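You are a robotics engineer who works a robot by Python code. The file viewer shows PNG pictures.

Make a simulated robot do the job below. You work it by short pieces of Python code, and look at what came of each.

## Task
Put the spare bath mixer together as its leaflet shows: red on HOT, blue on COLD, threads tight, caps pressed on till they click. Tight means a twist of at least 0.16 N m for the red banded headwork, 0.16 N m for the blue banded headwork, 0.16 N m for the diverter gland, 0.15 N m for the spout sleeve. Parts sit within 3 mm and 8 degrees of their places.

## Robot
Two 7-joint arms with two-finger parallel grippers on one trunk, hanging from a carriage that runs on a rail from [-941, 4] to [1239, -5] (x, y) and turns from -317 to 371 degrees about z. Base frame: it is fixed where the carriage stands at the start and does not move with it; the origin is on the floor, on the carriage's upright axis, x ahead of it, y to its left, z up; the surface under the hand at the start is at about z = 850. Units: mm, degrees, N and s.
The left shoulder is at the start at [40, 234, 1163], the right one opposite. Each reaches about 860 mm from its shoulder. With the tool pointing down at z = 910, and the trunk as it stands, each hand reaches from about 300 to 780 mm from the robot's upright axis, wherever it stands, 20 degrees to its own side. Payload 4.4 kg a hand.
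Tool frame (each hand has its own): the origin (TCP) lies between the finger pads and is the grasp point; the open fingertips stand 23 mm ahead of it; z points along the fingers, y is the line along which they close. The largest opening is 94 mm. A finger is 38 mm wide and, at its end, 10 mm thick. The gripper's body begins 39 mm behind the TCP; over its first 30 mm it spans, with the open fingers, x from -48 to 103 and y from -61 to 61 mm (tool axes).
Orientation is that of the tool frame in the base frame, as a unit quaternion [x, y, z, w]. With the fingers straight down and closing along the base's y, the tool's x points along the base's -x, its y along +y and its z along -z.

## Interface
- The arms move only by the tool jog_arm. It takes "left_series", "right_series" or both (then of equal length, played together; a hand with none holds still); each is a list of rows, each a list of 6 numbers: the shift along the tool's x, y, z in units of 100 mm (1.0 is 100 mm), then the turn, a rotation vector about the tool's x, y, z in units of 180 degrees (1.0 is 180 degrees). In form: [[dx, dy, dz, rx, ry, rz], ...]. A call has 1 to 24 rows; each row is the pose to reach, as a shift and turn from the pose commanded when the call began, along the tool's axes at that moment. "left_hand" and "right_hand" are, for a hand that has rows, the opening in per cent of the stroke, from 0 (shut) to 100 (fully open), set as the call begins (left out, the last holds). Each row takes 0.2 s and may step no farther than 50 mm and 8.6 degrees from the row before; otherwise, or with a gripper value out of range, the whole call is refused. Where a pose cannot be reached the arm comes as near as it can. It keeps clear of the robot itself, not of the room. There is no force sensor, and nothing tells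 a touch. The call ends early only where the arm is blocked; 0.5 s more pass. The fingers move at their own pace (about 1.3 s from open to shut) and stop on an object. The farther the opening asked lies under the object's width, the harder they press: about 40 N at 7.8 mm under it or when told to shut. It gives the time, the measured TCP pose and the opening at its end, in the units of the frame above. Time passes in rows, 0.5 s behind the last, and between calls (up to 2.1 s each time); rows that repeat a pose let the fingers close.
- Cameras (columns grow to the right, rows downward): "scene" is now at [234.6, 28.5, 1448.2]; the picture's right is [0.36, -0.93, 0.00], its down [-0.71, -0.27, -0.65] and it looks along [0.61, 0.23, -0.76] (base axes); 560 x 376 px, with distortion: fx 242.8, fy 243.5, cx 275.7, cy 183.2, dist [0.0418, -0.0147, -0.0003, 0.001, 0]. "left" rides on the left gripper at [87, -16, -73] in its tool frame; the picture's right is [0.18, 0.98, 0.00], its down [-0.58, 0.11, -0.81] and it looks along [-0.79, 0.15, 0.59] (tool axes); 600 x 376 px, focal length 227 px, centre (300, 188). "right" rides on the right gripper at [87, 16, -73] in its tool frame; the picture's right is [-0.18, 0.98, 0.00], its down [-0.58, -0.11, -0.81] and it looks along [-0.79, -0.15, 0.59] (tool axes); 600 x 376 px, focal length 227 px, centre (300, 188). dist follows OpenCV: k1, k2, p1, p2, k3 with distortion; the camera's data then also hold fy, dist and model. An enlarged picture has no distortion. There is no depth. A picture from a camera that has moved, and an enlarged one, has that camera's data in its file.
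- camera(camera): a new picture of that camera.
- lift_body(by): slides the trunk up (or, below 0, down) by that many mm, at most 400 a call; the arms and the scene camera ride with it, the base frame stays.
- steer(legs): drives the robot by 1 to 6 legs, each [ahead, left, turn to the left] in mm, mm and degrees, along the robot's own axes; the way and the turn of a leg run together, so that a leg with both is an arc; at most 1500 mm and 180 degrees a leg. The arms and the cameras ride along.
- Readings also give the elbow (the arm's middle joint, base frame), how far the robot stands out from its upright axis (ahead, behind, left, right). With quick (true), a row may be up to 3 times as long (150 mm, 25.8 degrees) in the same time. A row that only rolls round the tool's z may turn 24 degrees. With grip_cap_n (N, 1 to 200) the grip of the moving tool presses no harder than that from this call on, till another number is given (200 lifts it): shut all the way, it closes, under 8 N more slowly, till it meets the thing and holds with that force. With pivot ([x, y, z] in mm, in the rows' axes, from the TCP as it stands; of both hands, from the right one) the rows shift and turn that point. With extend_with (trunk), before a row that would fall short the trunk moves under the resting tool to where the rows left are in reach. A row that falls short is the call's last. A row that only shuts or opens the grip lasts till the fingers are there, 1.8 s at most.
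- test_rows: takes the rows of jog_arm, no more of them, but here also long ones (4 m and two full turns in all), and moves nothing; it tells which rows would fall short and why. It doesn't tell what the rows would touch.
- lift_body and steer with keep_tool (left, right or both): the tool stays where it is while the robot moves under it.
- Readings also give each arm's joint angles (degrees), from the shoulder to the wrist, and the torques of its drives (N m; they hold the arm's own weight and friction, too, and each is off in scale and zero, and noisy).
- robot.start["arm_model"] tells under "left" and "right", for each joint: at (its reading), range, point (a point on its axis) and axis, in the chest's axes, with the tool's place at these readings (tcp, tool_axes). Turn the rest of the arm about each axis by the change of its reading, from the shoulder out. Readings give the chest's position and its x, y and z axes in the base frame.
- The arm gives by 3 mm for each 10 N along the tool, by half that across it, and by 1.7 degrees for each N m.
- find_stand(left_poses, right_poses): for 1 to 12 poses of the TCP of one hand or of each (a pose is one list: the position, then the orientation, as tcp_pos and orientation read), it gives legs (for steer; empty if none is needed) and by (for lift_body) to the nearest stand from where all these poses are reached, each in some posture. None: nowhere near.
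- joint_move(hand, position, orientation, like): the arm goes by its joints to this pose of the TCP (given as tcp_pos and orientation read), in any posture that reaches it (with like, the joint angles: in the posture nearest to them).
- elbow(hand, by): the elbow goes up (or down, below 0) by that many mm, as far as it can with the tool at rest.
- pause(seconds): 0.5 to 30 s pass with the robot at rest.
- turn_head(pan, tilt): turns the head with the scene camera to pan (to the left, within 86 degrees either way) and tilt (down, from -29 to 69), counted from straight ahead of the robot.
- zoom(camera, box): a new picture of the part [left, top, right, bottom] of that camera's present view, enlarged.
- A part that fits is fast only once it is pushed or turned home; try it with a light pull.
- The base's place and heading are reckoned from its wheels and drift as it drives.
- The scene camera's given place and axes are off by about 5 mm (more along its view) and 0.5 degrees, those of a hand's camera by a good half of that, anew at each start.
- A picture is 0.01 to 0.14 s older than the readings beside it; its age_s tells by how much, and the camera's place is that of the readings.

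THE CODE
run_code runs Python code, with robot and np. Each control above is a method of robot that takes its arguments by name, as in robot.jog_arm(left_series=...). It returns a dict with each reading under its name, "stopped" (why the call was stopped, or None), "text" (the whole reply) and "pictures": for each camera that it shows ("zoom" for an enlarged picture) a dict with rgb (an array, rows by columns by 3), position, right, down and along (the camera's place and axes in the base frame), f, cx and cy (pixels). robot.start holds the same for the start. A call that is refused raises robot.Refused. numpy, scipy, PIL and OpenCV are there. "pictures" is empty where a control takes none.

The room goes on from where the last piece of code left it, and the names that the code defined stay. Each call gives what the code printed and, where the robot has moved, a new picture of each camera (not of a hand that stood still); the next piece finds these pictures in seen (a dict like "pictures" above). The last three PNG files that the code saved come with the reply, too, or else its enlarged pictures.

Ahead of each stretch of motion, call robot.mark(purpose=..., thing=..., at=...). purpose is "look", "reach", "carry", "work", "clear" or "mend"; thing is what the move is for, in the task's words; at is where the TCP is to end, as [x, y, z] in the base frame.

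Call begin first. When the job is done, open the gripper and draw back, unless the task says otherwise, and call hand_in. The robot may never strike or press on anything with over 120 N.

Request:
begin()

```text
The code runs in /workdir/runs/start0.
time: 0.0
left_tcp_pos: [410.2, 363.9, 1185.3]
left_orientation: [-0.001, 1.0, 0.0, 0.0]
left_grip_width: 93.9
left_joint angles: [-16.8, 124.8, 27.9, 114.5, 123.2, -82.8, 36.1]
left_joint torques: [9.3, 12.04, 7.55, -4.0, 0.02, -0.04, -0.04]
left_elbow: [131.3, 536.1, 1369.3]
right_tcp_pos: [496.1, 36.5, 1228.7]
right_orientation: [0.002, 1.0, 0.002, 0.0]
right_grip_width: 93.8
right_joint angles: [115.3, 8.9, -88.2, 80.0, -66.2, 99.5, -106.4]
right_joint torques: [21.74, 2.01, 7.64, -3.37, 0.01, -0.04, 0.14]
right_elbow: [380.4, -261.8, 1323.7]
trunk travel left (down, up): [-300.0, 470.0]
robot x, y, heading: [0.2, 2.9, -0.0]
stands out: [544.0, 94.0, 618.0, 326.0]
chest position: [0.6, 0.1, 1162.5]
chest axes: [[1.0, 0.0, 0.0], [0.0, 1.0, 0.0], [0.0, 0.0, 1.0]]
head pan, tilt: [20.9, 49.4]
at 0 s; pictures: scene, right, left
```

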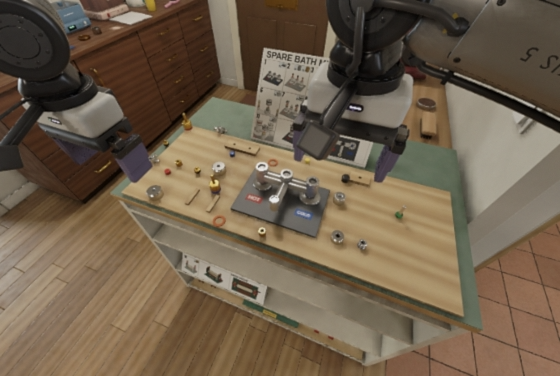

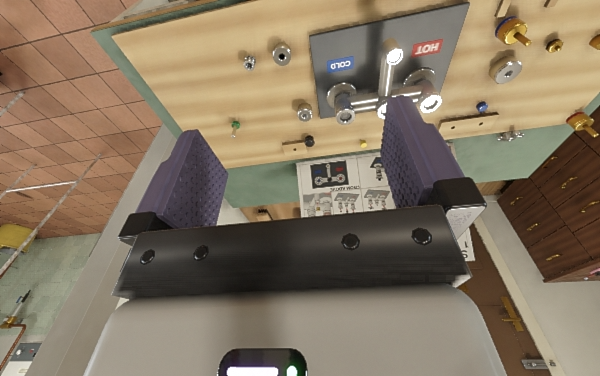

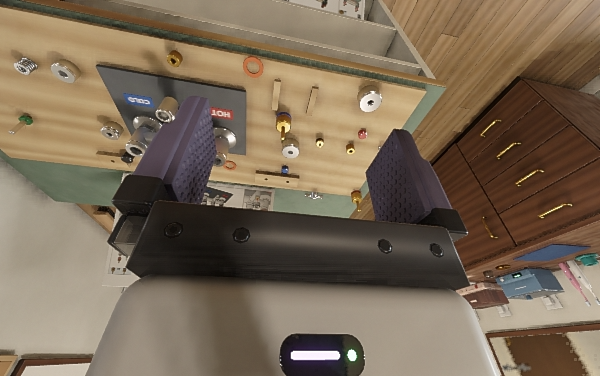

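```python
print(robot.start.keys())
print(robot.start['arm_model'])
print(robot.start['text'])
for b in ([240,40,380,170],[110,100,270,240],[220,140,340,250],[310,150,430,260]):
    r=robot.zoom(camera='scene',box=b)
    print({k:(v if k!='rgb' else v.shape) for k,v in r['pictures']['zoom'].items()})
```

```text
dict_keys(['stopped', 'text', 'time', 'left_tcp_pos', 'left_orientation', 'left_grip_width', 'left_joint angles', 'left_joint torques', 'left_elbow', 'right_tcp_pos', 'right_orientation', 'right_grip_width', 'right_joint angles', 'right_joint torques', 'right_elbow', 'trunk travel left (down, up)', 'robot x, y, heading', 'stands out', 'chest position', 'chest axes', 'head pan, tilt', 'pictures', 'arm_model'])
{'left': {'at': [-16.81, 124.78, 27.92, 114.53, 123.19, -82.85, 36.12], 'range': [[-66.0, 170.0], [-23.0, 147.0], [-147.0, 147.0], [2.0, 144.0], [-164.0, 164.0], [-115.0, 115.0], [-172.0, 172.0]], 'point': [[40.0, 161.4, 0.0], [40.0, 234.3, 0.0], [58.5, 326.6, 61.4], [131.7, 533.6, 208.0], [232.4, 492.7, 212.1], [410.0, 363.4, 184.6], [410.0, 363.4, 129.6]], 'axis': [[0.0, -1.0, 0.0], [0.9573, 0.0, -0.2893], [-0.165, -0.8213, -0.5461], [0.2383, 0.504, -0.8301], [-0.8022, 0.584, 0.1243], [-0.5886, -0.8084, -0.0004], [-0.0004, -0.0002, 1.0]], 'slides': [False, False, False, False, False, False, False], 'tcp': [410.0, 363.4, 22.6], 'tool_axes': [[-1.0, -0.0011, -0.0004], [-0.0011, 1.0, 0.0002], [0.0004, 0.0002, -1.0]]}, 'right': {'at': [115.27, 8.88, -88.15, 80.02, -66.17, 99.49, -106.36], 'range': [[-66.0, 170.0], [-23.0, 147.0], [-147.0, 147.0], [2.0, 144.0], [-164.0, 164.0], [-115.0, 115.0], [-172.0, 172.0]], 'point': [[40.0, -161.4, 0.0], [40.0, -234.4, 0.0], [140.4, -251.7, 47.4], [378.5, -261.3, 160.9], [434.4, -172.9, 190.8], [496.1, 36.5, 227.7], [496.1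, 36.5, 172.7]], 'axis': [[0.0, -1.0, 0.0], [0.4269, 0.0, -0.9043], [0.8935, -0.1544, 0.4218], [-0.4312, -0.0319, 0.9017], [0.2787, 0.9458, 0.1667], [-0.9592, 0.2827, -0.0006], [0.0011, 0.0016, -1.0]], 'slides': [False, False, False, False, False, False, False], 'tcp': [496.3, 36.7, 65.7], 'tool_axes': [[-1.0, 0.0012, -0.0011], [0.0011, 1.0, 0.0016], [0.0011, 0.0016, -1.0]]}}
time: 0.0
left_tcp_pos: [410.2, 363.9, 1185.3]
left_orientation: [-0.001, 1.0, 0.0, 0.0]
left_grip_width: 93.9
left_joint angles: [-16.8, 124.8, 27.9, 114.5, 123.2, -82.8, 36.1]
left_joint torques: [9.3, 12.04, 7.55, -4.0, 0.02, -0.04, -0.04]
left_elbow: [131.3, 536.1, 1369.3]
right_tcp_pos: [496.1, 36.5, 1228.7]
right_orientation: [0.002, 1.0, 0.002, 0.0]
right_grip_width: 93.8
right_joint angles: [115.3, 8.9, -88.2, 80.0, -66.2, 99.5, -106.4]
right_joint torques: [21.74, 2.01, 7.64, -3.37, 0.01, -0.04, 0.14]
right_elbow: [380.4, -261.8, 1323.7]
trunk travel left (down, up): [-300.0, 470.0]
robot x, y, heading: [0.2, 2.9, -0.0]
stands out: [544.0, 94.0, 618.0, 326.0]
chest position: [0.6, 0.1, 1162.5]
chest axes: [[1.0, 0.0, 0.0], [0.0, 1.0, 0.0], [0.0, 0.0, 1.0]]
head pan, tilt: [20.9, 49.4]
{'position': array([ 234.6,   28.5, 1448.2]), 'right': array([ 0.3567, -0.9342,  0.    ]), 'down': array([-0.7094, -0.2708, -0.6507]), 'along': array([ 0.6079,  0.2321, -0.7594]), 'f': 713.0, 'cx': 180.4, 'cy': 413.6, 'age_s': 0.047, 'rgb': (375, 560, 3)}
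{'position': array([ 234.6,   28.5, 1448.2]), 'right': array([ 0.3567, -0.9342,  0.    ]), 'down': array([-0.7094, -0.2708, -0.6507]), 'along': array([ 0.6079,  0.2321, -0.7594]), 'f': 655.6, 'cx': 508.3, 'cy': 222.8, 'age_s': 0.047, 'rgb': (375, 560, 3)}
{'position': array([ 234.6,   28.5, 1448.2]), 'right': array([ 0.3567, -0.9342,  0.    ]), 'down': array([-0.7094, -0.2708, -0.6507]), 'along': array([ 0.6079,  0.2321, -0.7594]), 'f': 833.6, 'cx': 265.4, 'cy': 147.5, 'age_s': 0.047, 'rgb': (375, 560, 3)}
{'position': array([ 234.6,   28.5, 1448.2]), 'right': array([ 0.3567, -0.9342,  0.    ]), 'down': array([-0.7094, -0.2708, -0.6507]), 'along': array([ 0.6079,  0.2321, -0.7594]), 'f': 834.3, 'cx': -39.6, 'cy': 113.6, 'age_s': 0.047, 'rgb': (375, 560, 3)}
at 0 s; pictures: 003_zoom.png, 004_zoom.png, 005_zoom.png
```

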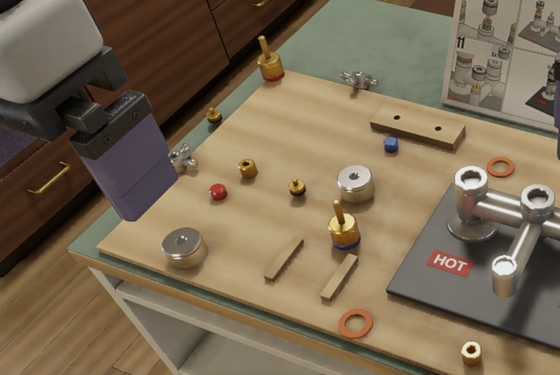

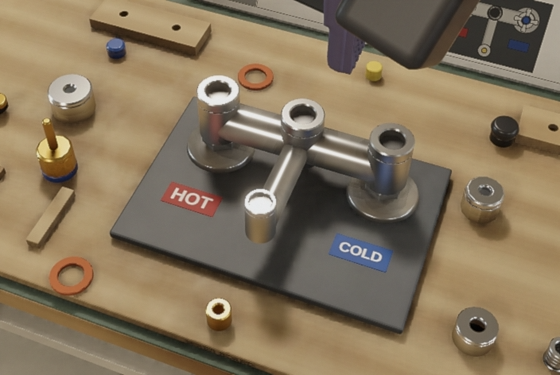

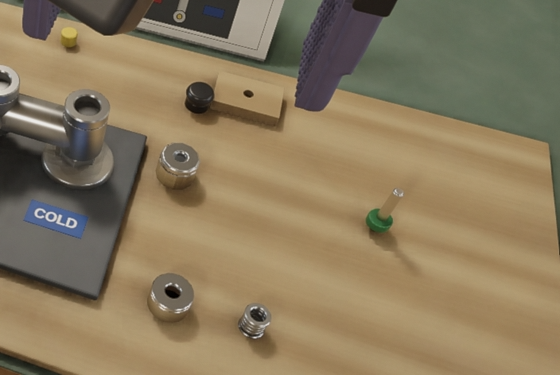

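```python
import os
from PIL import Image
print(os.getcwd(), os.listdir('.'))
def Z(cam,box,name=None,scale=2):
    r=robot.zoom(camera=cam,box=box)
    p=r['pictures']['zoom']
    if name:
        im=Image.fromarray(p['rgb'])
        im=im.resize((int(im.width*scale),int(im.height*scale)),Image.LANCZOS)
        im.save(name+'.png')
    return p
Z('scene',[245,45,335,105],'a')
Z('scene',[240,95,330,155],'b')
Z('right',[290,145,400,220],'c')
```

```text
/workdir/runs/start0 ['now.json', '.link', '.new', '.mark', '.shown', 'printed.txt', 'pics']
at 0 s; pictures: a.png, b.png, c.png
```

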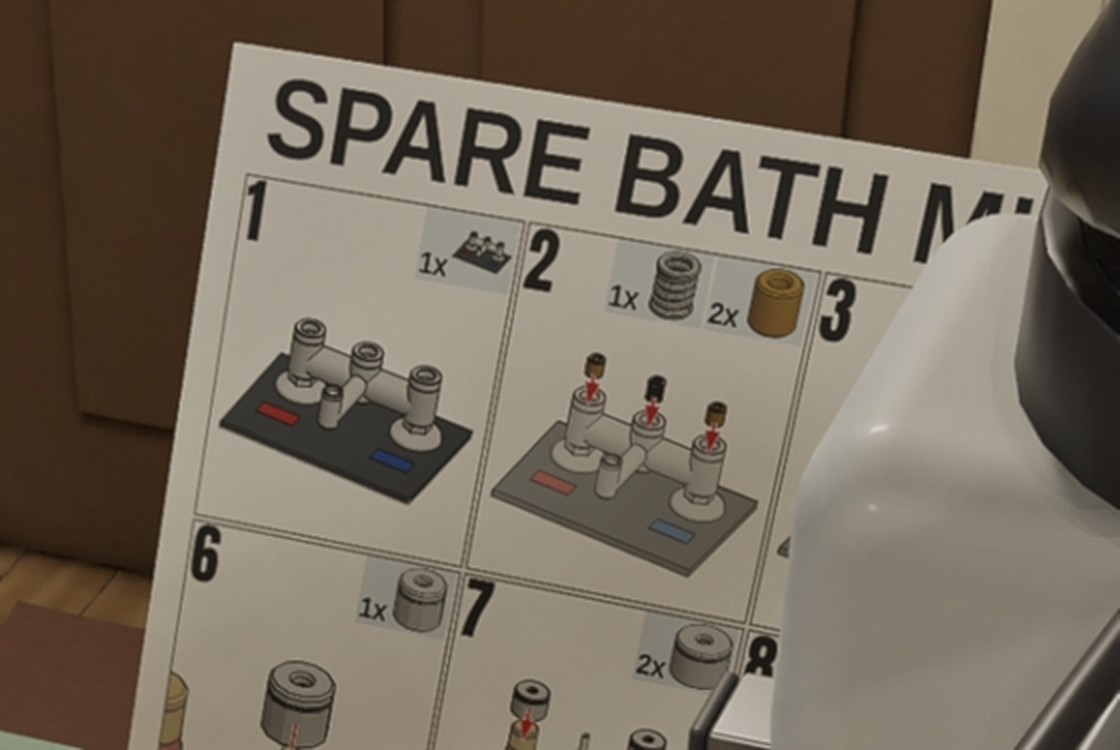

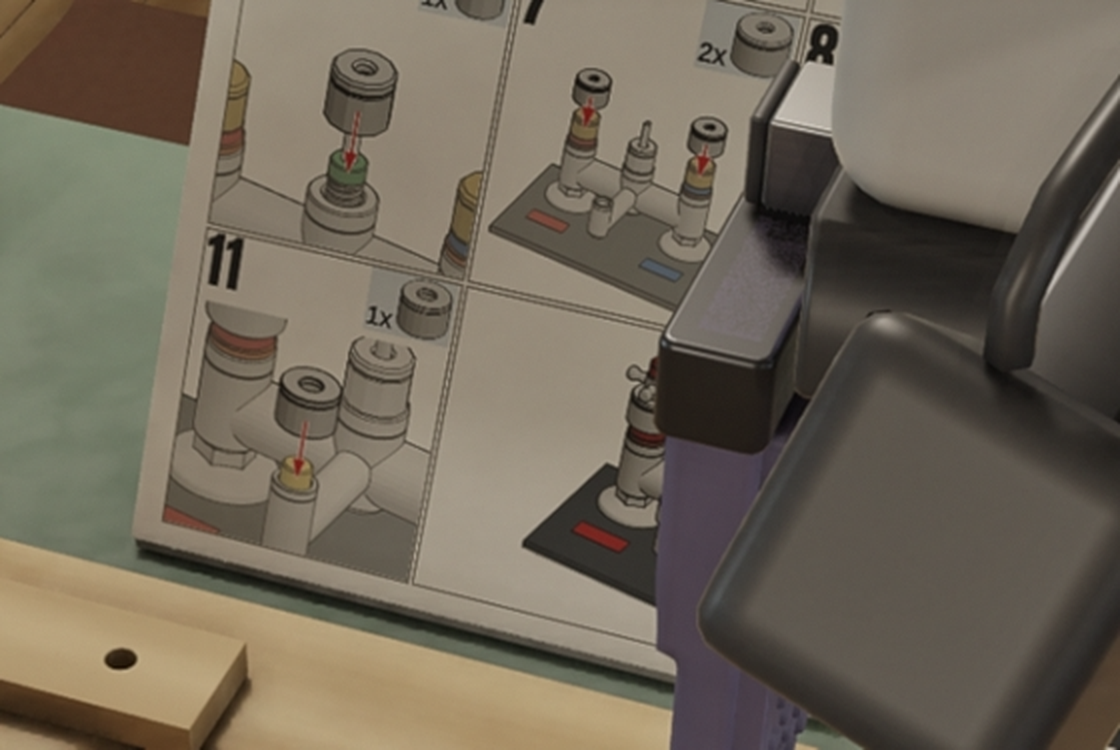

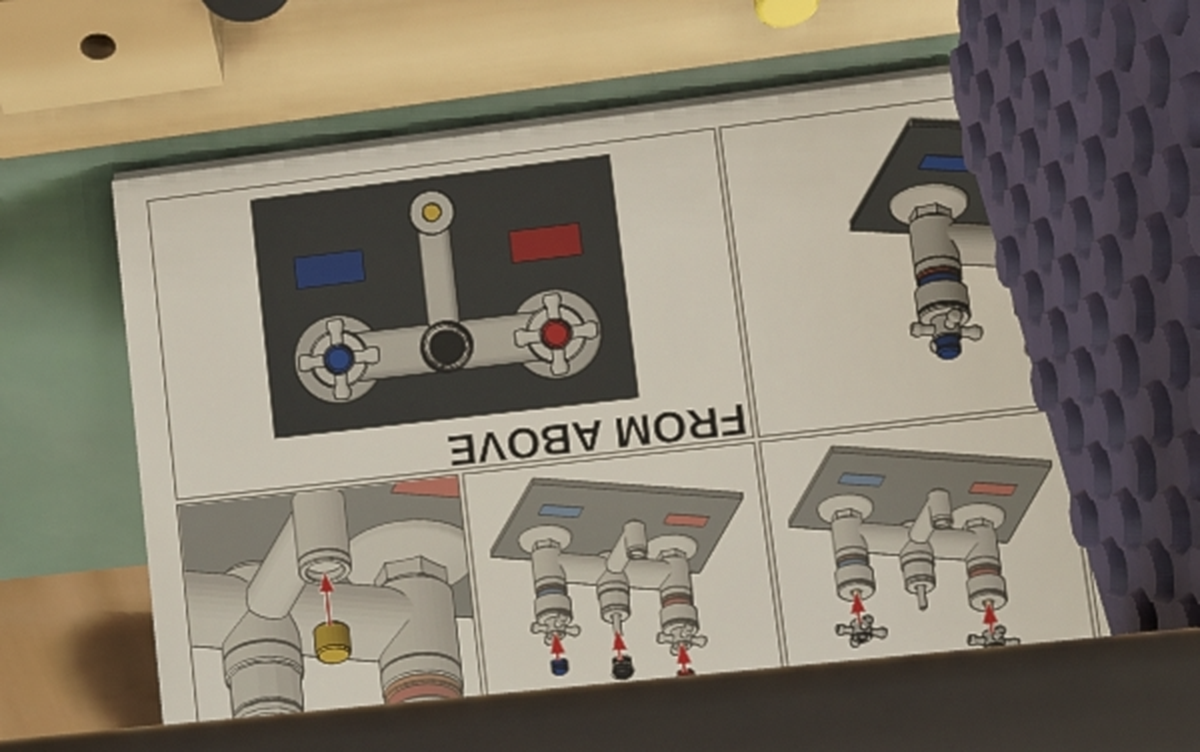

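```python
import cv2, json
from scipy.spatial.transform import Rotation as R, Slerp
np.set_printoptions(precision=2,suppress=True,linewidth=160)
def ray(p,u,v):
    if 'dist' in p and p['dist'] is not None:
        K=np.array([[p['f'],0,p['cx']],[0,p.get('fy',p['f']),p['cy']],[0,0,1]])
        x,y=cv2.undistortPoints(np.array([[[u,v]]],float),K,np.array(p['dist'],float))[0,0]
    else:
        x=(u-p['cx'])/p['f'];y=(v-p['cy'])/p['f']
    d=np.array(p['along'])+x*np.array(p['right'])+y*np.array(p['down'])
    return np.array(p['position'],float),d/np.linalg.norm(d)
def onz(p,u,v,z):
    o,d=ray(p,u,v); return o+d*(z-o[2])/d[2]
def proj(p,X):
    X=np.array(X,float)-np.array(p['position'])
    x=X@np.array(p['right'])/(X@np.array(p['along']));y=X@np.array(p['down'])/(X@np.array(p['along']))
    if 'dist' in p and p['dist'] is not None:
        k1,k2,p1,p2,k3=p['dist'];r2=x*x+y*y;s=1+k1*r2+k2*r2*r2+k3*r2**3
        x,y=x*s+2*p1*x*y+p2*(r2+2*x*x),y*s+p1*(r2+2*y*y)+2*p2*x*y
    return np.array([p['cx']+p['f']*x,p['cy']+p.get('fy',p['f'])*y]).T
def tri(rays):
    A=np.zeros((3,3));b=np.zeros(3)
    for o,d in rays:
        M=np.eye(3)-np.outer(d,d);A+=M;b+=M@o
    X=np.linalg.solve(A,b)
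    return X,[float(np.linalg.norm(np.cross(X-o,d))) for o,d in rays]
S0=robot.start['pictures']
print({k:{a:b for a,b in v.items() if a!='rgb'} for k,v in S0.items()})
sp=S0['scene']
pts=dict(spring=(362,245),sleeve=(337,237),gland=(339,198),green=(399,215),black=(345,178),seat1=(262,231),washer1=(219,221),blueHW=(214,187),shr1=(219,168),shr2=(154,192),jumper1=(197,171),seat2=(178,163),redcap=(167,172),bluecap=(232,153),handle1=(221,131),handle2=(153,160),jumper2=(166,143),redHW=(187,124),washer2=(273,162))
for k,(u,v) in pts.items(): print(k,onz(sp,u,v,858))
print(os.listdir('pics'))
```

```text
{'scene': {'position': array([ 234.6,   28.5, 1448.2]), 'right': array([ 0.36, -0.93,  0.  ]), 'down': array([-0.71, -0.27, -0.65]), 'along': array([ 0.61,  0.23, -0.76]), 'f': 242.8, 'cx': 275.7, 'cy': 183.2, 'fy': 243.5, 'dist': array([ 0.04, -0.01, -0.  ,  0.  ,  0.  ]), 'model': 'radial', 'age_s': 0.047}, 'right': {'position': array([ 407.6,   51.4, 1302.8]), 'right': array([0.18, 0.98, 0.  ]), 'down': array([ 0.58, -0.11,  0.81]), 'along': array([ 0.79, -0.15, -0.59]), 'f': 227.0, 'cx': 300.0, 'cy': 188.0, 'age_s': 0.042}, 'left': {'position': array([ 323.6,  346.8, 1258.2]), 'right': array([-0.19,  0.98, -0.  ]), 'down': array([0.58, 0.11, 0.81]), 'along': array([ 0.79,  0.15, -0.59]), 'f': 227.0, 'cx': 300.0, 'cy': 188.0, 'age_s': 0.047}}
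spring [589.34 -77.22 858.  ]
sleeve [588.71 -12.09 858.  ]
gland [720.43   8.57 858.  ]
green [ 721.09 -161.72  858.  ]
black [808.01   6.59 858.  ]
seat1 [533.19 182.67 858.  ]
washer1 [519.31 308.33 858.  ]
blueHW [622.95 385.   858.  ]
shr1 [701.69 411.71 858.  ]
shr2 [540.   546.44 858.  ]
jumper1 [663.33 472.94 858.  ]
seat2 [672.47 553.93 858.  ]
redcap [624.12 562.32 858.  ]
bluecap [783.74 405.42 858.  ]
handle1 [880.82 503.9  858.  ]
handle2 [654.06 642.22 858.  ]
jumper2 [744.53 657.14 858.  ]
redHW [871.2  652.32 858.  ]
washer2 [793.64 251.94 858.  ]
['001_scene.png', '001_right.png', '007_zoom.json', '004_zoom.png', '008_zoom.png', '000_scene.png', '003_zoom.json', '005_zoom.png', '000_left.json', '001_right.json', '000_left.png', '002_zoom.json', '000_scene.json', '007_zoom.png', '008_zoom.json', '000_right.png', '001_left.png', '001_left.json', '006_zoom.json', '006_zoom.png', '004_zoom.json', '003_zoom.png', '002_zoom.png', '005_zoom.json', '001_scene.json', '000_right.json']
at 0 s; pictures: none, as the robot has not moved
```

```python
last=dict(robot.start)
def mpose(h,r=None):
    r=r or last
    return np.array(r[h+'_tcp_pos'],float),R.from_quat(r[h+'_orientation'])
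cmd={h:mpose(h) for h in('left','right')}
DOWN=R.from_quat([0,1,0,0])
def ori(yaw,tilt=0):
    # yaw 0: camera on the -x side, closing along y. tilt>0: fingers lean away from the camera side
    return R.from_euler('z',yaw,degrees=True)*DOWN*R.from_euler('y',-tilt,degrees=True)
def yawof(Rm):
    x=-Rm.as_matrix()[:,0]; return np.degrees(np.arctan2(x[1],x[0]))
def rows_of(h,poses):
    p0,R0=cmd[h]
    return [list(map(float,np.r_[R0.inv().apply(np.array(p)-p0)/100,(R0.inv()*Rm).as_rotvec()/np.pi])) for p,Rm in poses]
def path(start,wps,v=45,w=8.0,ease=True,roll=20,blend=0):
    # poses through waypoints, steps limited to v mm and w deg
    P=[start]+[(np.array(p,float),Rm) for p,Rm in wps]
    dense=[];cost=[]
    for (a,Ra),(b,Rb) in zip(P[:-1],P[1:]):
        rv=(Ra.inv()*Rb).as_rotvec()
        c=max(np.linalg.norm(b-a)/v,np.degrees(np.linalg.norm(rv))/w,1e-6)
        cost.append(c)
    T=np.r_[0,np.cumsum(cost)]
    def at(s):
        s=min(max(s,0),T[-1])
        i=min(np.searchsorted(T,s,side='right')-1,len(cost)-1);f=(s-T[i])/cost[i]
        a,Ra=P[i];b,Rb=P[i+1]
        return a+(b-a)*f,Ra*R.from_rotvec((Ra.inv()*Rb).as_rotvec()*f)
    tot=T[-1]
    if ease and tot>1.0:
        n=int(np.ceil(tot+1.0)); wts=np.ones(n); wts[0]=0.55; wts[-1]=0.45
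    else:
        n=max(1,int(np.ceil(tot-1e-6))); wts=np.ones(n)
    s=np.cumsum(wts)/wts.sum()*tot
    return [at(x) for x in s]
def report(r,hs=('left','right')):
    for h in hs:
        p,Rm=mpose(h,r);pc,Rc=cmd[h]
        print(h,'t',r['time'],'pos',p,'yaw %.1f'%yawof(Rm),'dev',p-pc,np.degrees((Rm*Rc.inv()).as_rotvec()),'grip',r[h+'_grip_width'],'q',r[h+'_joint angles'],'tq',r[h+'_joint torques'])
    if r['stopped']: print('STOPPED',r['stopped'])
def play(L=None,Rr=None,lg=None,rg=None,quiet=False,**kw):
    global last
    n=max(len(L or []),len(Rr or []))
    if L: L=L+[L[-1]]*(n-len(L))
    if Rr: Rr=Rr+[Rr[-1]]*(n-len(Rr))
    for i in range(0,n,24):
        a=dict(kw)
        if L:
            a['left_series']=rows_of('left',L[i:i+24])
            if lg is not None and i==0: a['left_hand']=float(np.clip(lg/94*100,0,100))
        if Rr:
            a['right_series']=rows_of('right',Rr[i:i+24])
            if rg is not None and i==0: a['right_hand']=float(np.clip(rg/94*100,0,100))
        r=robot.jog_arm(**a); last=r
        if L: cmd['left']=L[i:i+24][-1]
        if Rr: cmd['right']=Rr[i:i+24][-1]
        if r['stopped']:
            print(r['text']);break
    if not quiet: report(r,[h for h,x in(('left',L),('right',Rr)) if x])
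    return r
def go(h,wps,g=None,v=45,w=8.0,ease=True,hold=0,**kw):
    ps=path(cmd[h],wps,v,w,ease); ps+= [ps[-1]]*hold
    return play(L=ps,lg=g,**kw) if h=='left' else play(Rr=ps,rg=g,**kw)
def test(h,poses):
    r=robot.test_rows(**{h+'_series':rows_of(h,poses)}); print(r['text']); return r
tgt=[430,-230,1150]
robot.mark(purpose='look',thing='leaflet',at=tgt)
r=go('right',[(tgt,ori(0))])
print(r['text'])
```

```text
right t 2.1 pos [ 429.3 -229.7 1150. ] yaw -0.1 dev [-0.7  0.3  0. ] [ 0.34  0.   -0.11] grip 93.8 q [110.5, 52.7, -89.7, 117.7, -71.1, 98.6, -113.4] tq [17.49, -3.59, 7.35, -3.2, 0.08, 0.04, 0.21]
time: 2.1
left_tcp_pos: [410.3, 364.0, 1185.4]
left_orientation: [-0.001, 1.0, 0.0, 0.0]
left_grip_width: 93.9
left_joint angles: [-16.8, 124.8, 27.9, 114.5, 123.2, -82.8, 36.1]
left_joint torques: [9.54, 12.38, 7.22, -4.44, -0.06, -0.08, 0.01]
left_elbow: [131.3, 536.1, 1369.3]
right_tcp_pos: [429.3, -229.7, 1150.0]
right_orientation: [0.001, 1.0, 0.003, 0.0]
right_grip_width: 93.8
right_joint angles: [110.5, 52.7, -89.7, 117.7, -71.1, 98.6, -113.4]
right_joint torques: [17.49, -3.59, 7.35, -3.2, 0.08, 0.04, 0.21]
right_elbow: [276.5, -513.8, 1249.9]
right joints allow a turn about the tool's z of: [300.0, -60.0]
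trunk travel left (down, up): [-300.0, 470.0]
robot x, y, heading: [0.2, 2.9, -0.0]
stands out: [481.0, 94.0, 618.0, 580.0]
chest position: [0.7, 0.1, 1162.6]
chest axes: [[1.0, 0.0, 0.0001], [0.0, 1.0, 0.0], [-0.0001, 0.0, 1.0]]
head pan, tilt: [20.9, 49.4]
at 2 s; pictures: scene, right
```

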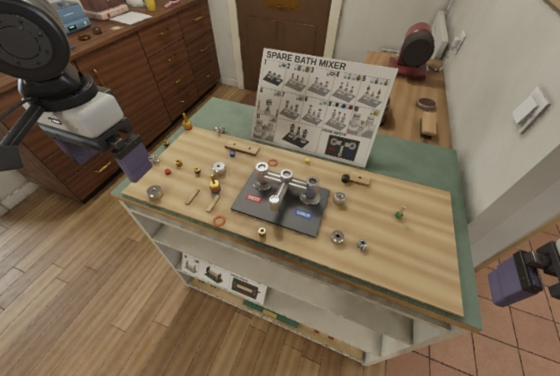

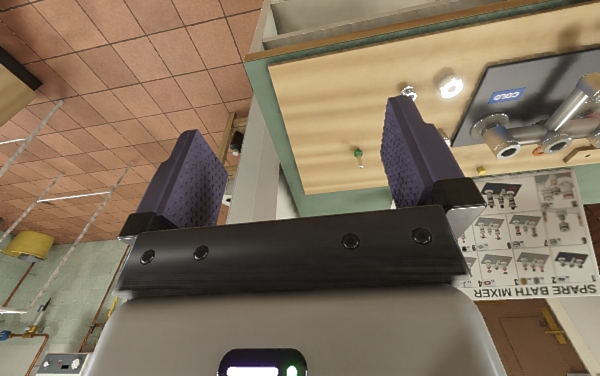

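```python
S1=dict(seen)
Z('scene',[305,58,395,118],'a')
Z('scene',[275,85,385,150],'b')
Z('scene',[270,112,370,168],'c')
```

```text
at 2 s; pictures: a.png, b.png, c.png
```

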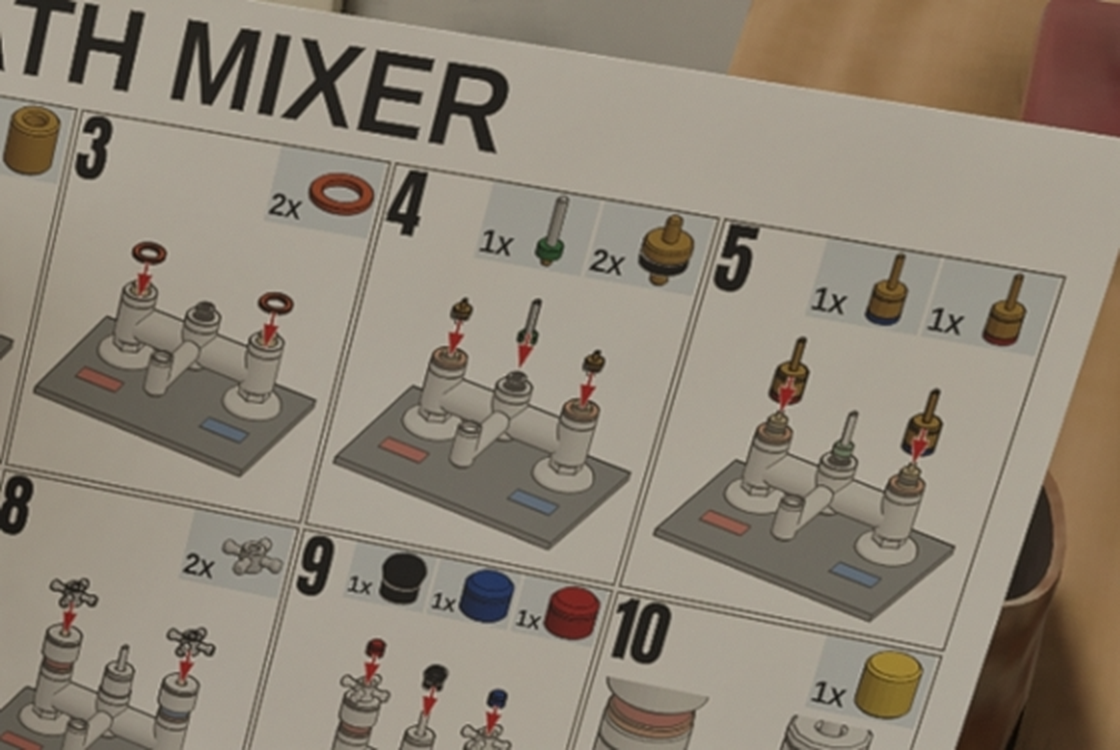

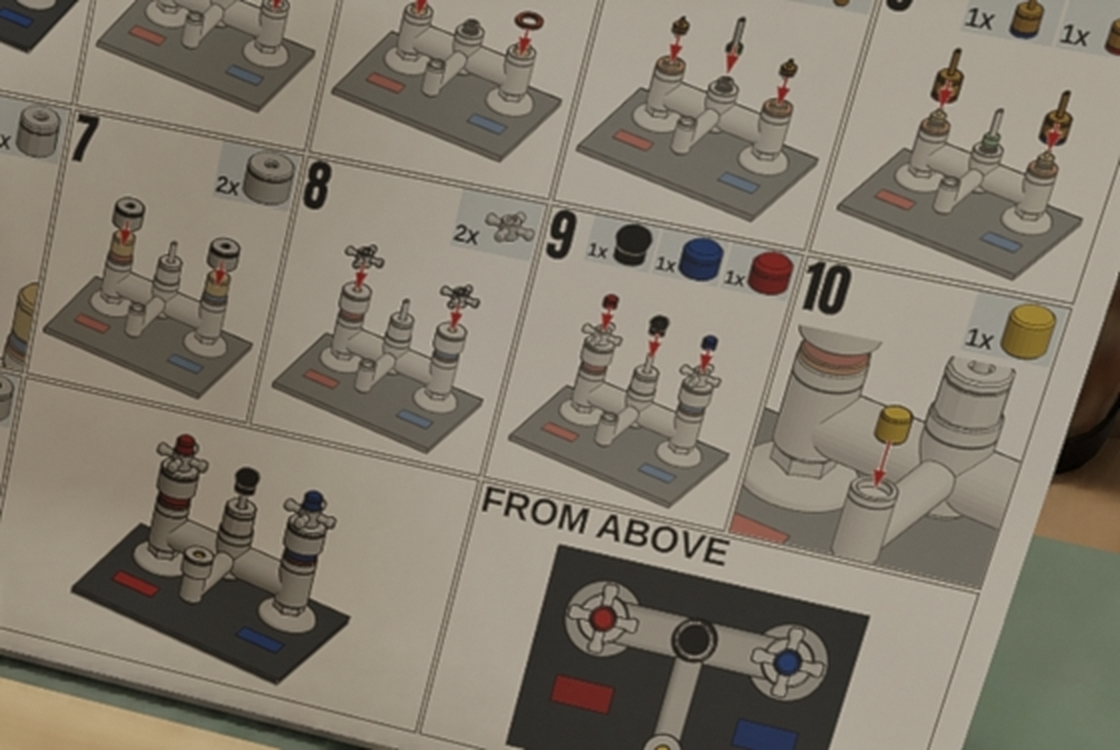

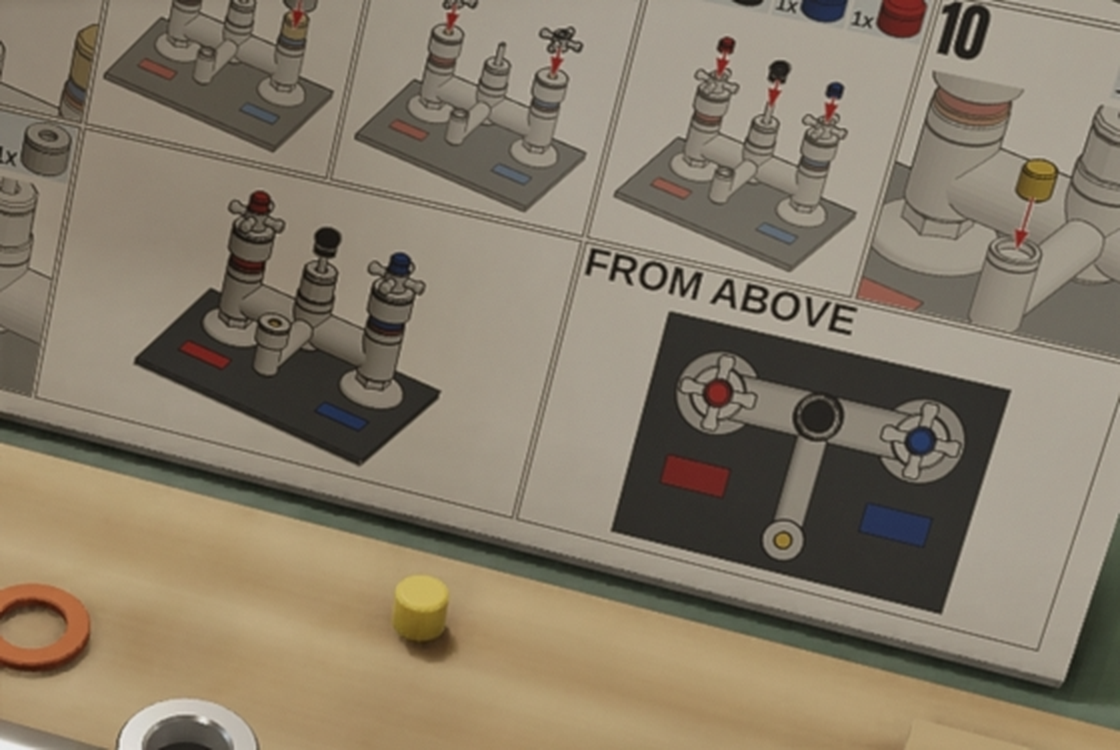

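```python
def tile(ims,name,cols=3):
    h=max(i.shape[0] for i in ims);w=max(i.shape[1] for i in ims)
    rows=(len(ims)+cols-1)//cols
    out=np.zeros((rows*h,cols*w,3),np.uint8)
    for k,i in enumerate(ims): out[(k//cols)*h:(k//cols)*h+i.shape[0],(k%cols)*w:(k%cols)*w+i.shape[1]]=i
    Image.fromarray(out).save(name+'.png')
def ZC(cam,u,v,w=60):
    W,H=(560,376) if cam=='scene' else (600,376)
    h=w*H/W
    l=min(max(u-w/2,0),W-w);t=min(max(v-h/2,0),H-h)
    return robot.zoom(camera=cam,box=[int(round(l)),int(round(t)),int(round(l+w)),int(round(t+h))])['pictures']['zoom']
def crop(p,X,half=40,out=330):
    # crop round a world point; half in mm
    u,v=proj(p,X); d=(np.array(X)-p['position'])@np.array(p['along']); s=out/(2*half*p['f']/d)
    M=np.array([[s,0,out/2-s*u],[0,s,out/2-s*v]])
    return cv2.warpAffine(p['rgb'],M,(out,out),flags=cv2.INTER_CUBIC)
pts['yellow']=(306,160)
zs={}
for k,(u,v) in pts.items():
    zs[k]=ZC('scene',u,v,60)
ims=[]
for k,(u,v) in pts.items():
    im=crop(zs[k],onz(sp,u,v,858),40).copy(); cv2.putText(im,k,(5,20),0,0.7,(255,255,255),2); ims.append(im)
tile(ims[:12],'a',4);tile(ims[12:],'b',4)
print(zs['spring']['f'])
```

```text
2293.4
at 2 s; pictures: a.png, b.png
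```

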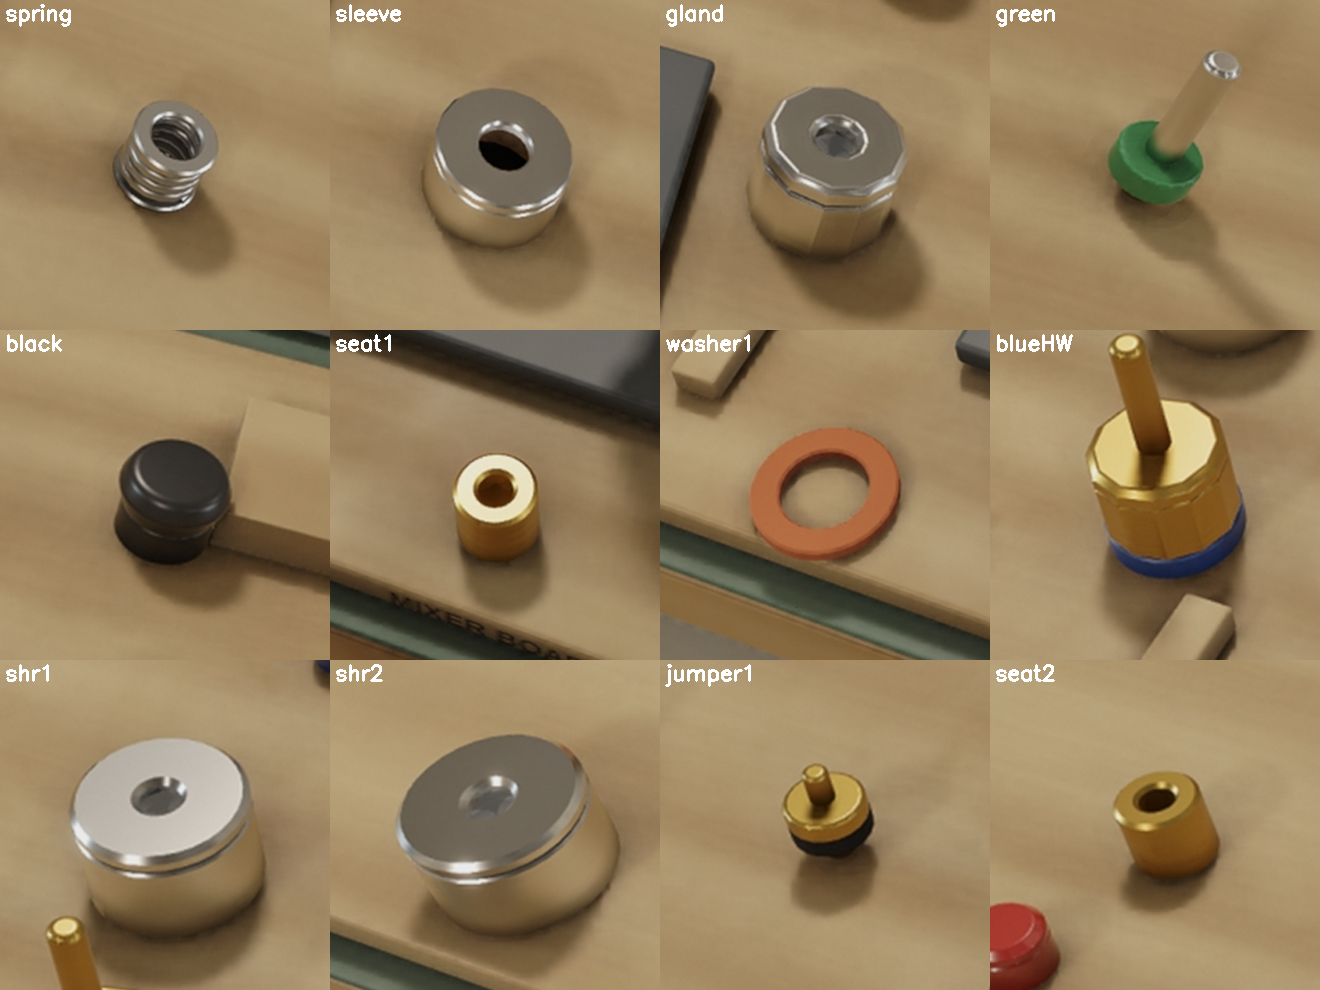

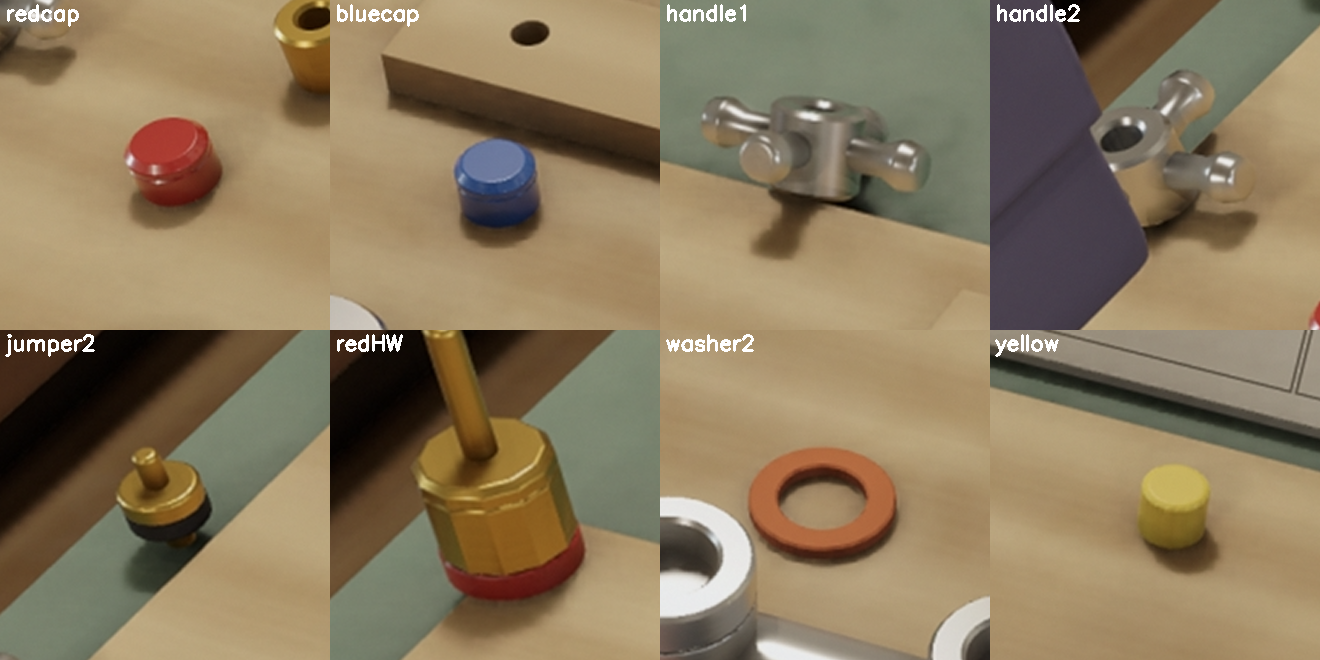

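```python
def sv(p,name,scale=2):
    im=Image.fromarray(p['rgb']); im=im.resize((int(im.width*scale),int(im.height*scale)),Image.BICUBIC); im.save(name+'.png')
m_s=ZC('scene',286,190,90); sv(m_s,'a')
m_r=ZC('right',545,120,110); sv(m_r,'b')
m_l=ZC('left',180,130,140); sv(m_l,'c')
```

```text
at 2 s; pictures: a.png, b.png, c.png
```

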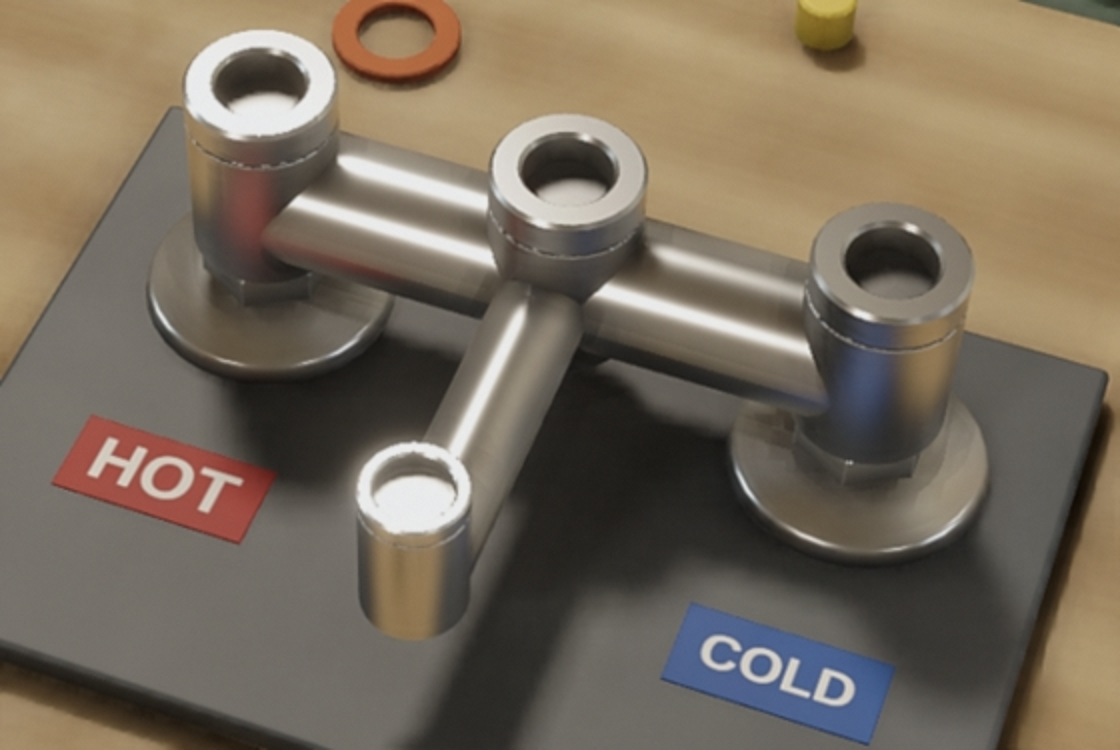

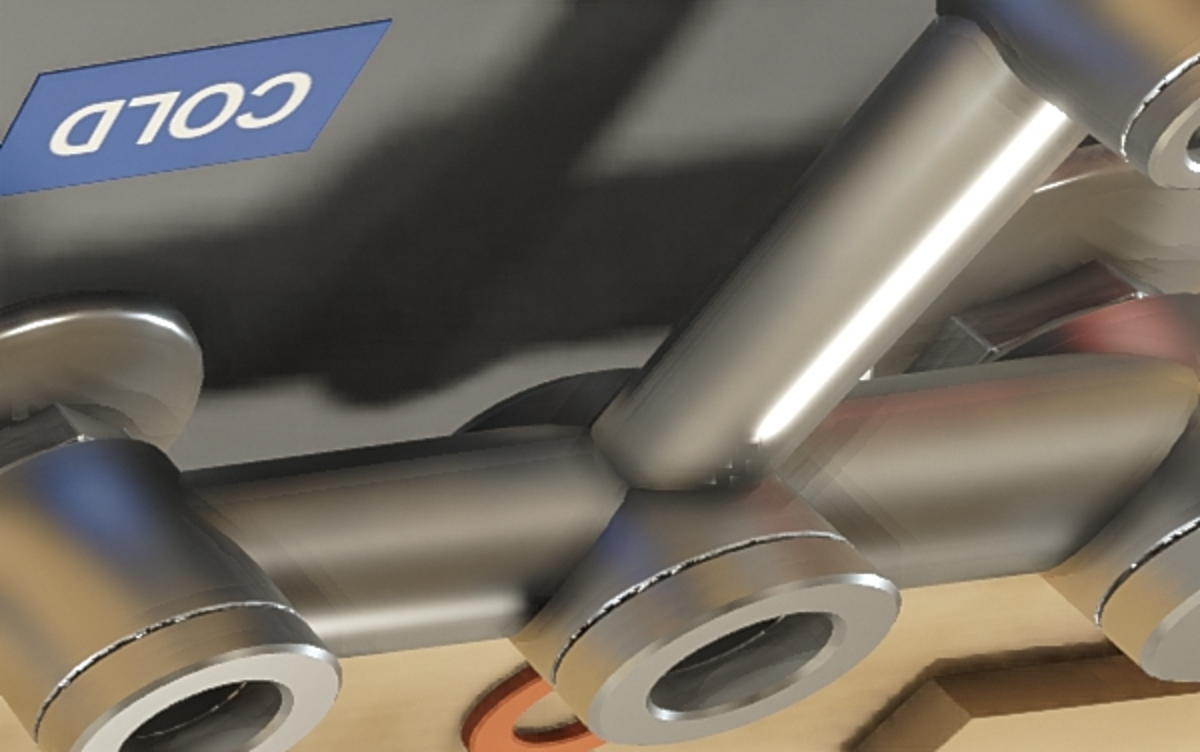

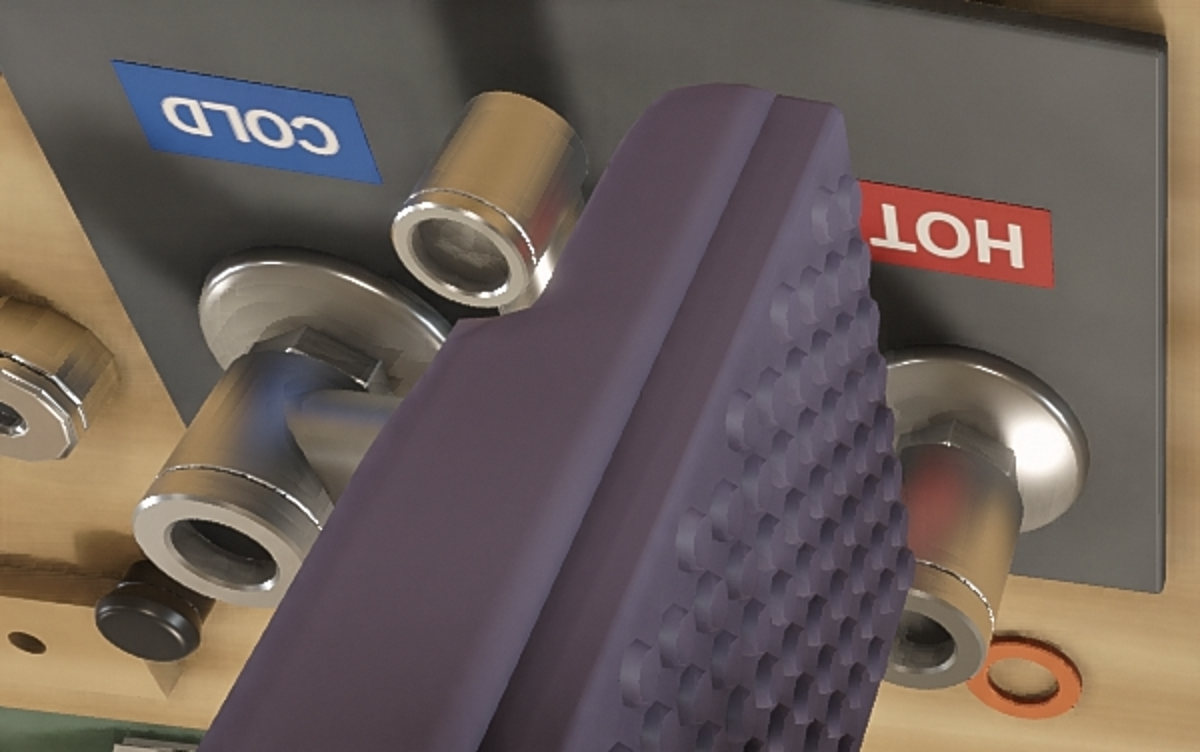

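```python
def r2(p,u,v,s=2): return ray(p,u/s,v/s)
for n,obs in dict(mid=[(m_s,568,167),(m_r,743,663)],cold=[(m_s,892,262),(m_l,223,552)],spout=[(m_s,414,488),(m_l,461,255)],
  cNL=[(m_s,662,680),(m_l,352,97),(m_r,391,19)],cFL=[(m_s,693,603),(m_l,382,184),(m_r,311,150)],cNR=[(m_s,869,743),(m_l,112,60),(m_r,38,74)],
  cNLh=[(m_l,352,97),(m_r,391,19)],hNL=[(m_s,52,484),(m_l,1052,211)],hFL=[(m_s,92,416),(m_l,1055,288)],w2=[(m_s,397,33),(m_l,1024,678)]).items():
    print(n,*tri([r2(*o) for o in obs]))
for n,(u,v) in dict(hot=(261,83),mid=(568,167),cold=(892,262)).items(): print(n,onz(m_s,u/2,v/2,935))
for n,(u,v) in dict(c1=(123,193),c2=(463,314),c3=(451,193),c4=(190,128),t1=(111,194),t2=(481,329)).items(): print(n,onz(sp,u,v,850))
```

```text
mid [690.34 168.97 936.93] [0.07816260126524459, 0.07816260126512635]
cold [689.    91.74 938.79] [1.4890129266181273, 1.4890129266179797]
spout [591.85 168.68 939.9 ] [1.9950081026628683, 1.9950081026628879]
cNL [613.43 116.13 866.43] [2.9175344808655344, 2.988929140368284, 0.14689129873231313]
cFL [635.31 116.   867.32] [2.6420848455733323, 2.811799392387459, 0.17473542634532038]
cNR [613.75  67.69 866.34] [2.657240334290916, 2.968913451058871, 0.33110644943995743]
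cNLh [614.82 116.25 866.99] [1.5223990281653181, 1.5223990281653244]
hNL [609.19 267.72 873.91] [2.70455532684438, 2.7045553268442966]
hFL [630.75 267.44 874.22] [2.4840101925301257, 2.4840101925300506]
w2 [786.68 249.63 864.84] [1.2360797431974928, 1.2360797431973782]
hot [691.67 246.48 935.  ]
mid [691.96 169.51 935.  ]
cold [690.41  91.78 935.  ]
c1 [507.28 639.25 850.  ]
c2 [ 508.73 -303.94  850.  ]
c3 [ 868.75 -306.92  850.  ]
c4 [861.75 634.61 850.  ]
t1 [491.3  670.26 850.  ]
t2 [ 490.82 -335.49  850.  ]
at 2 s; pictures: none, as the robot has not moved
```

```python
from scipy.optimize import least_squares
AM=robot.start['arm_model']
def fk(h,q):
    m=AM[h];Rm=np.eye(3);t=np.zeros(3);P=[]
    for i in range(7):
        a=np.array(m['axis'][i]);a/=np.linalg.norm(a);p=np.array(m['point'][i])
        P.append(Rm@p+t)
        Ri=R.from_rotvec(a*np.radians(q[i]-m['at'][i])).as_matrix()
        t=t+Rm@(p-Ri@p);Rm=Rm@Ri
    return Rm@np.array(m['tcp'])+t,R.from_matrix(Rm@np.array(m['tool_axes']).T),np.array(P)
p,Rm,P=fk('right',last['right_joint angles']);print(p+last['chest position'],Rm.as_quat(),P+last['chest position'])
print(np.linalg.norm(np.diff(P,axis=0),axis=1))
def pose(p,yaw=0): return list(map(float,p))+list(map(float,ori(yaw).as_quat()))
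Lp=[pose(x) for x in ([871,652,900],[881,504,880],[519,308,883],[540,546,890],[690,92,960],[690,245,960],[690,92,1080],[690,245,1080],[745,657,880])]
Rp=[pose(x) for x in ([589,-77,885],[721,-162,890],[830,145,885],[533,183,885],[690,168,960],[592,168,960],[690,168,1080])]
r=robot.find_stand(left_poses=Lp,right_poses=Rp);print(r['text'])
```

```text
[ 431.53 -230.98 1148.57] [0. 1. 0. 0.] [[  40.7  -161.3  1162.6 ]
 [  40.7  -234.3  1162.6 ]
 [ 104.51 -323.66 1186.46]
 [ 276.51 -513.2  1250.93]
 [ 344.13 -432.03 1276.85]
 [ 431.41 -231.38 1310.57]
 [ 431.38 -231.31 1255.57]]
[ 73.   112.37 263.94 108.78 221.4   55.  ]
legs: [[830.1, -3.6, 0.0], [0.0, 0.0, -30.0]]
by: 200.0
at 2 s; pictures: scene
```

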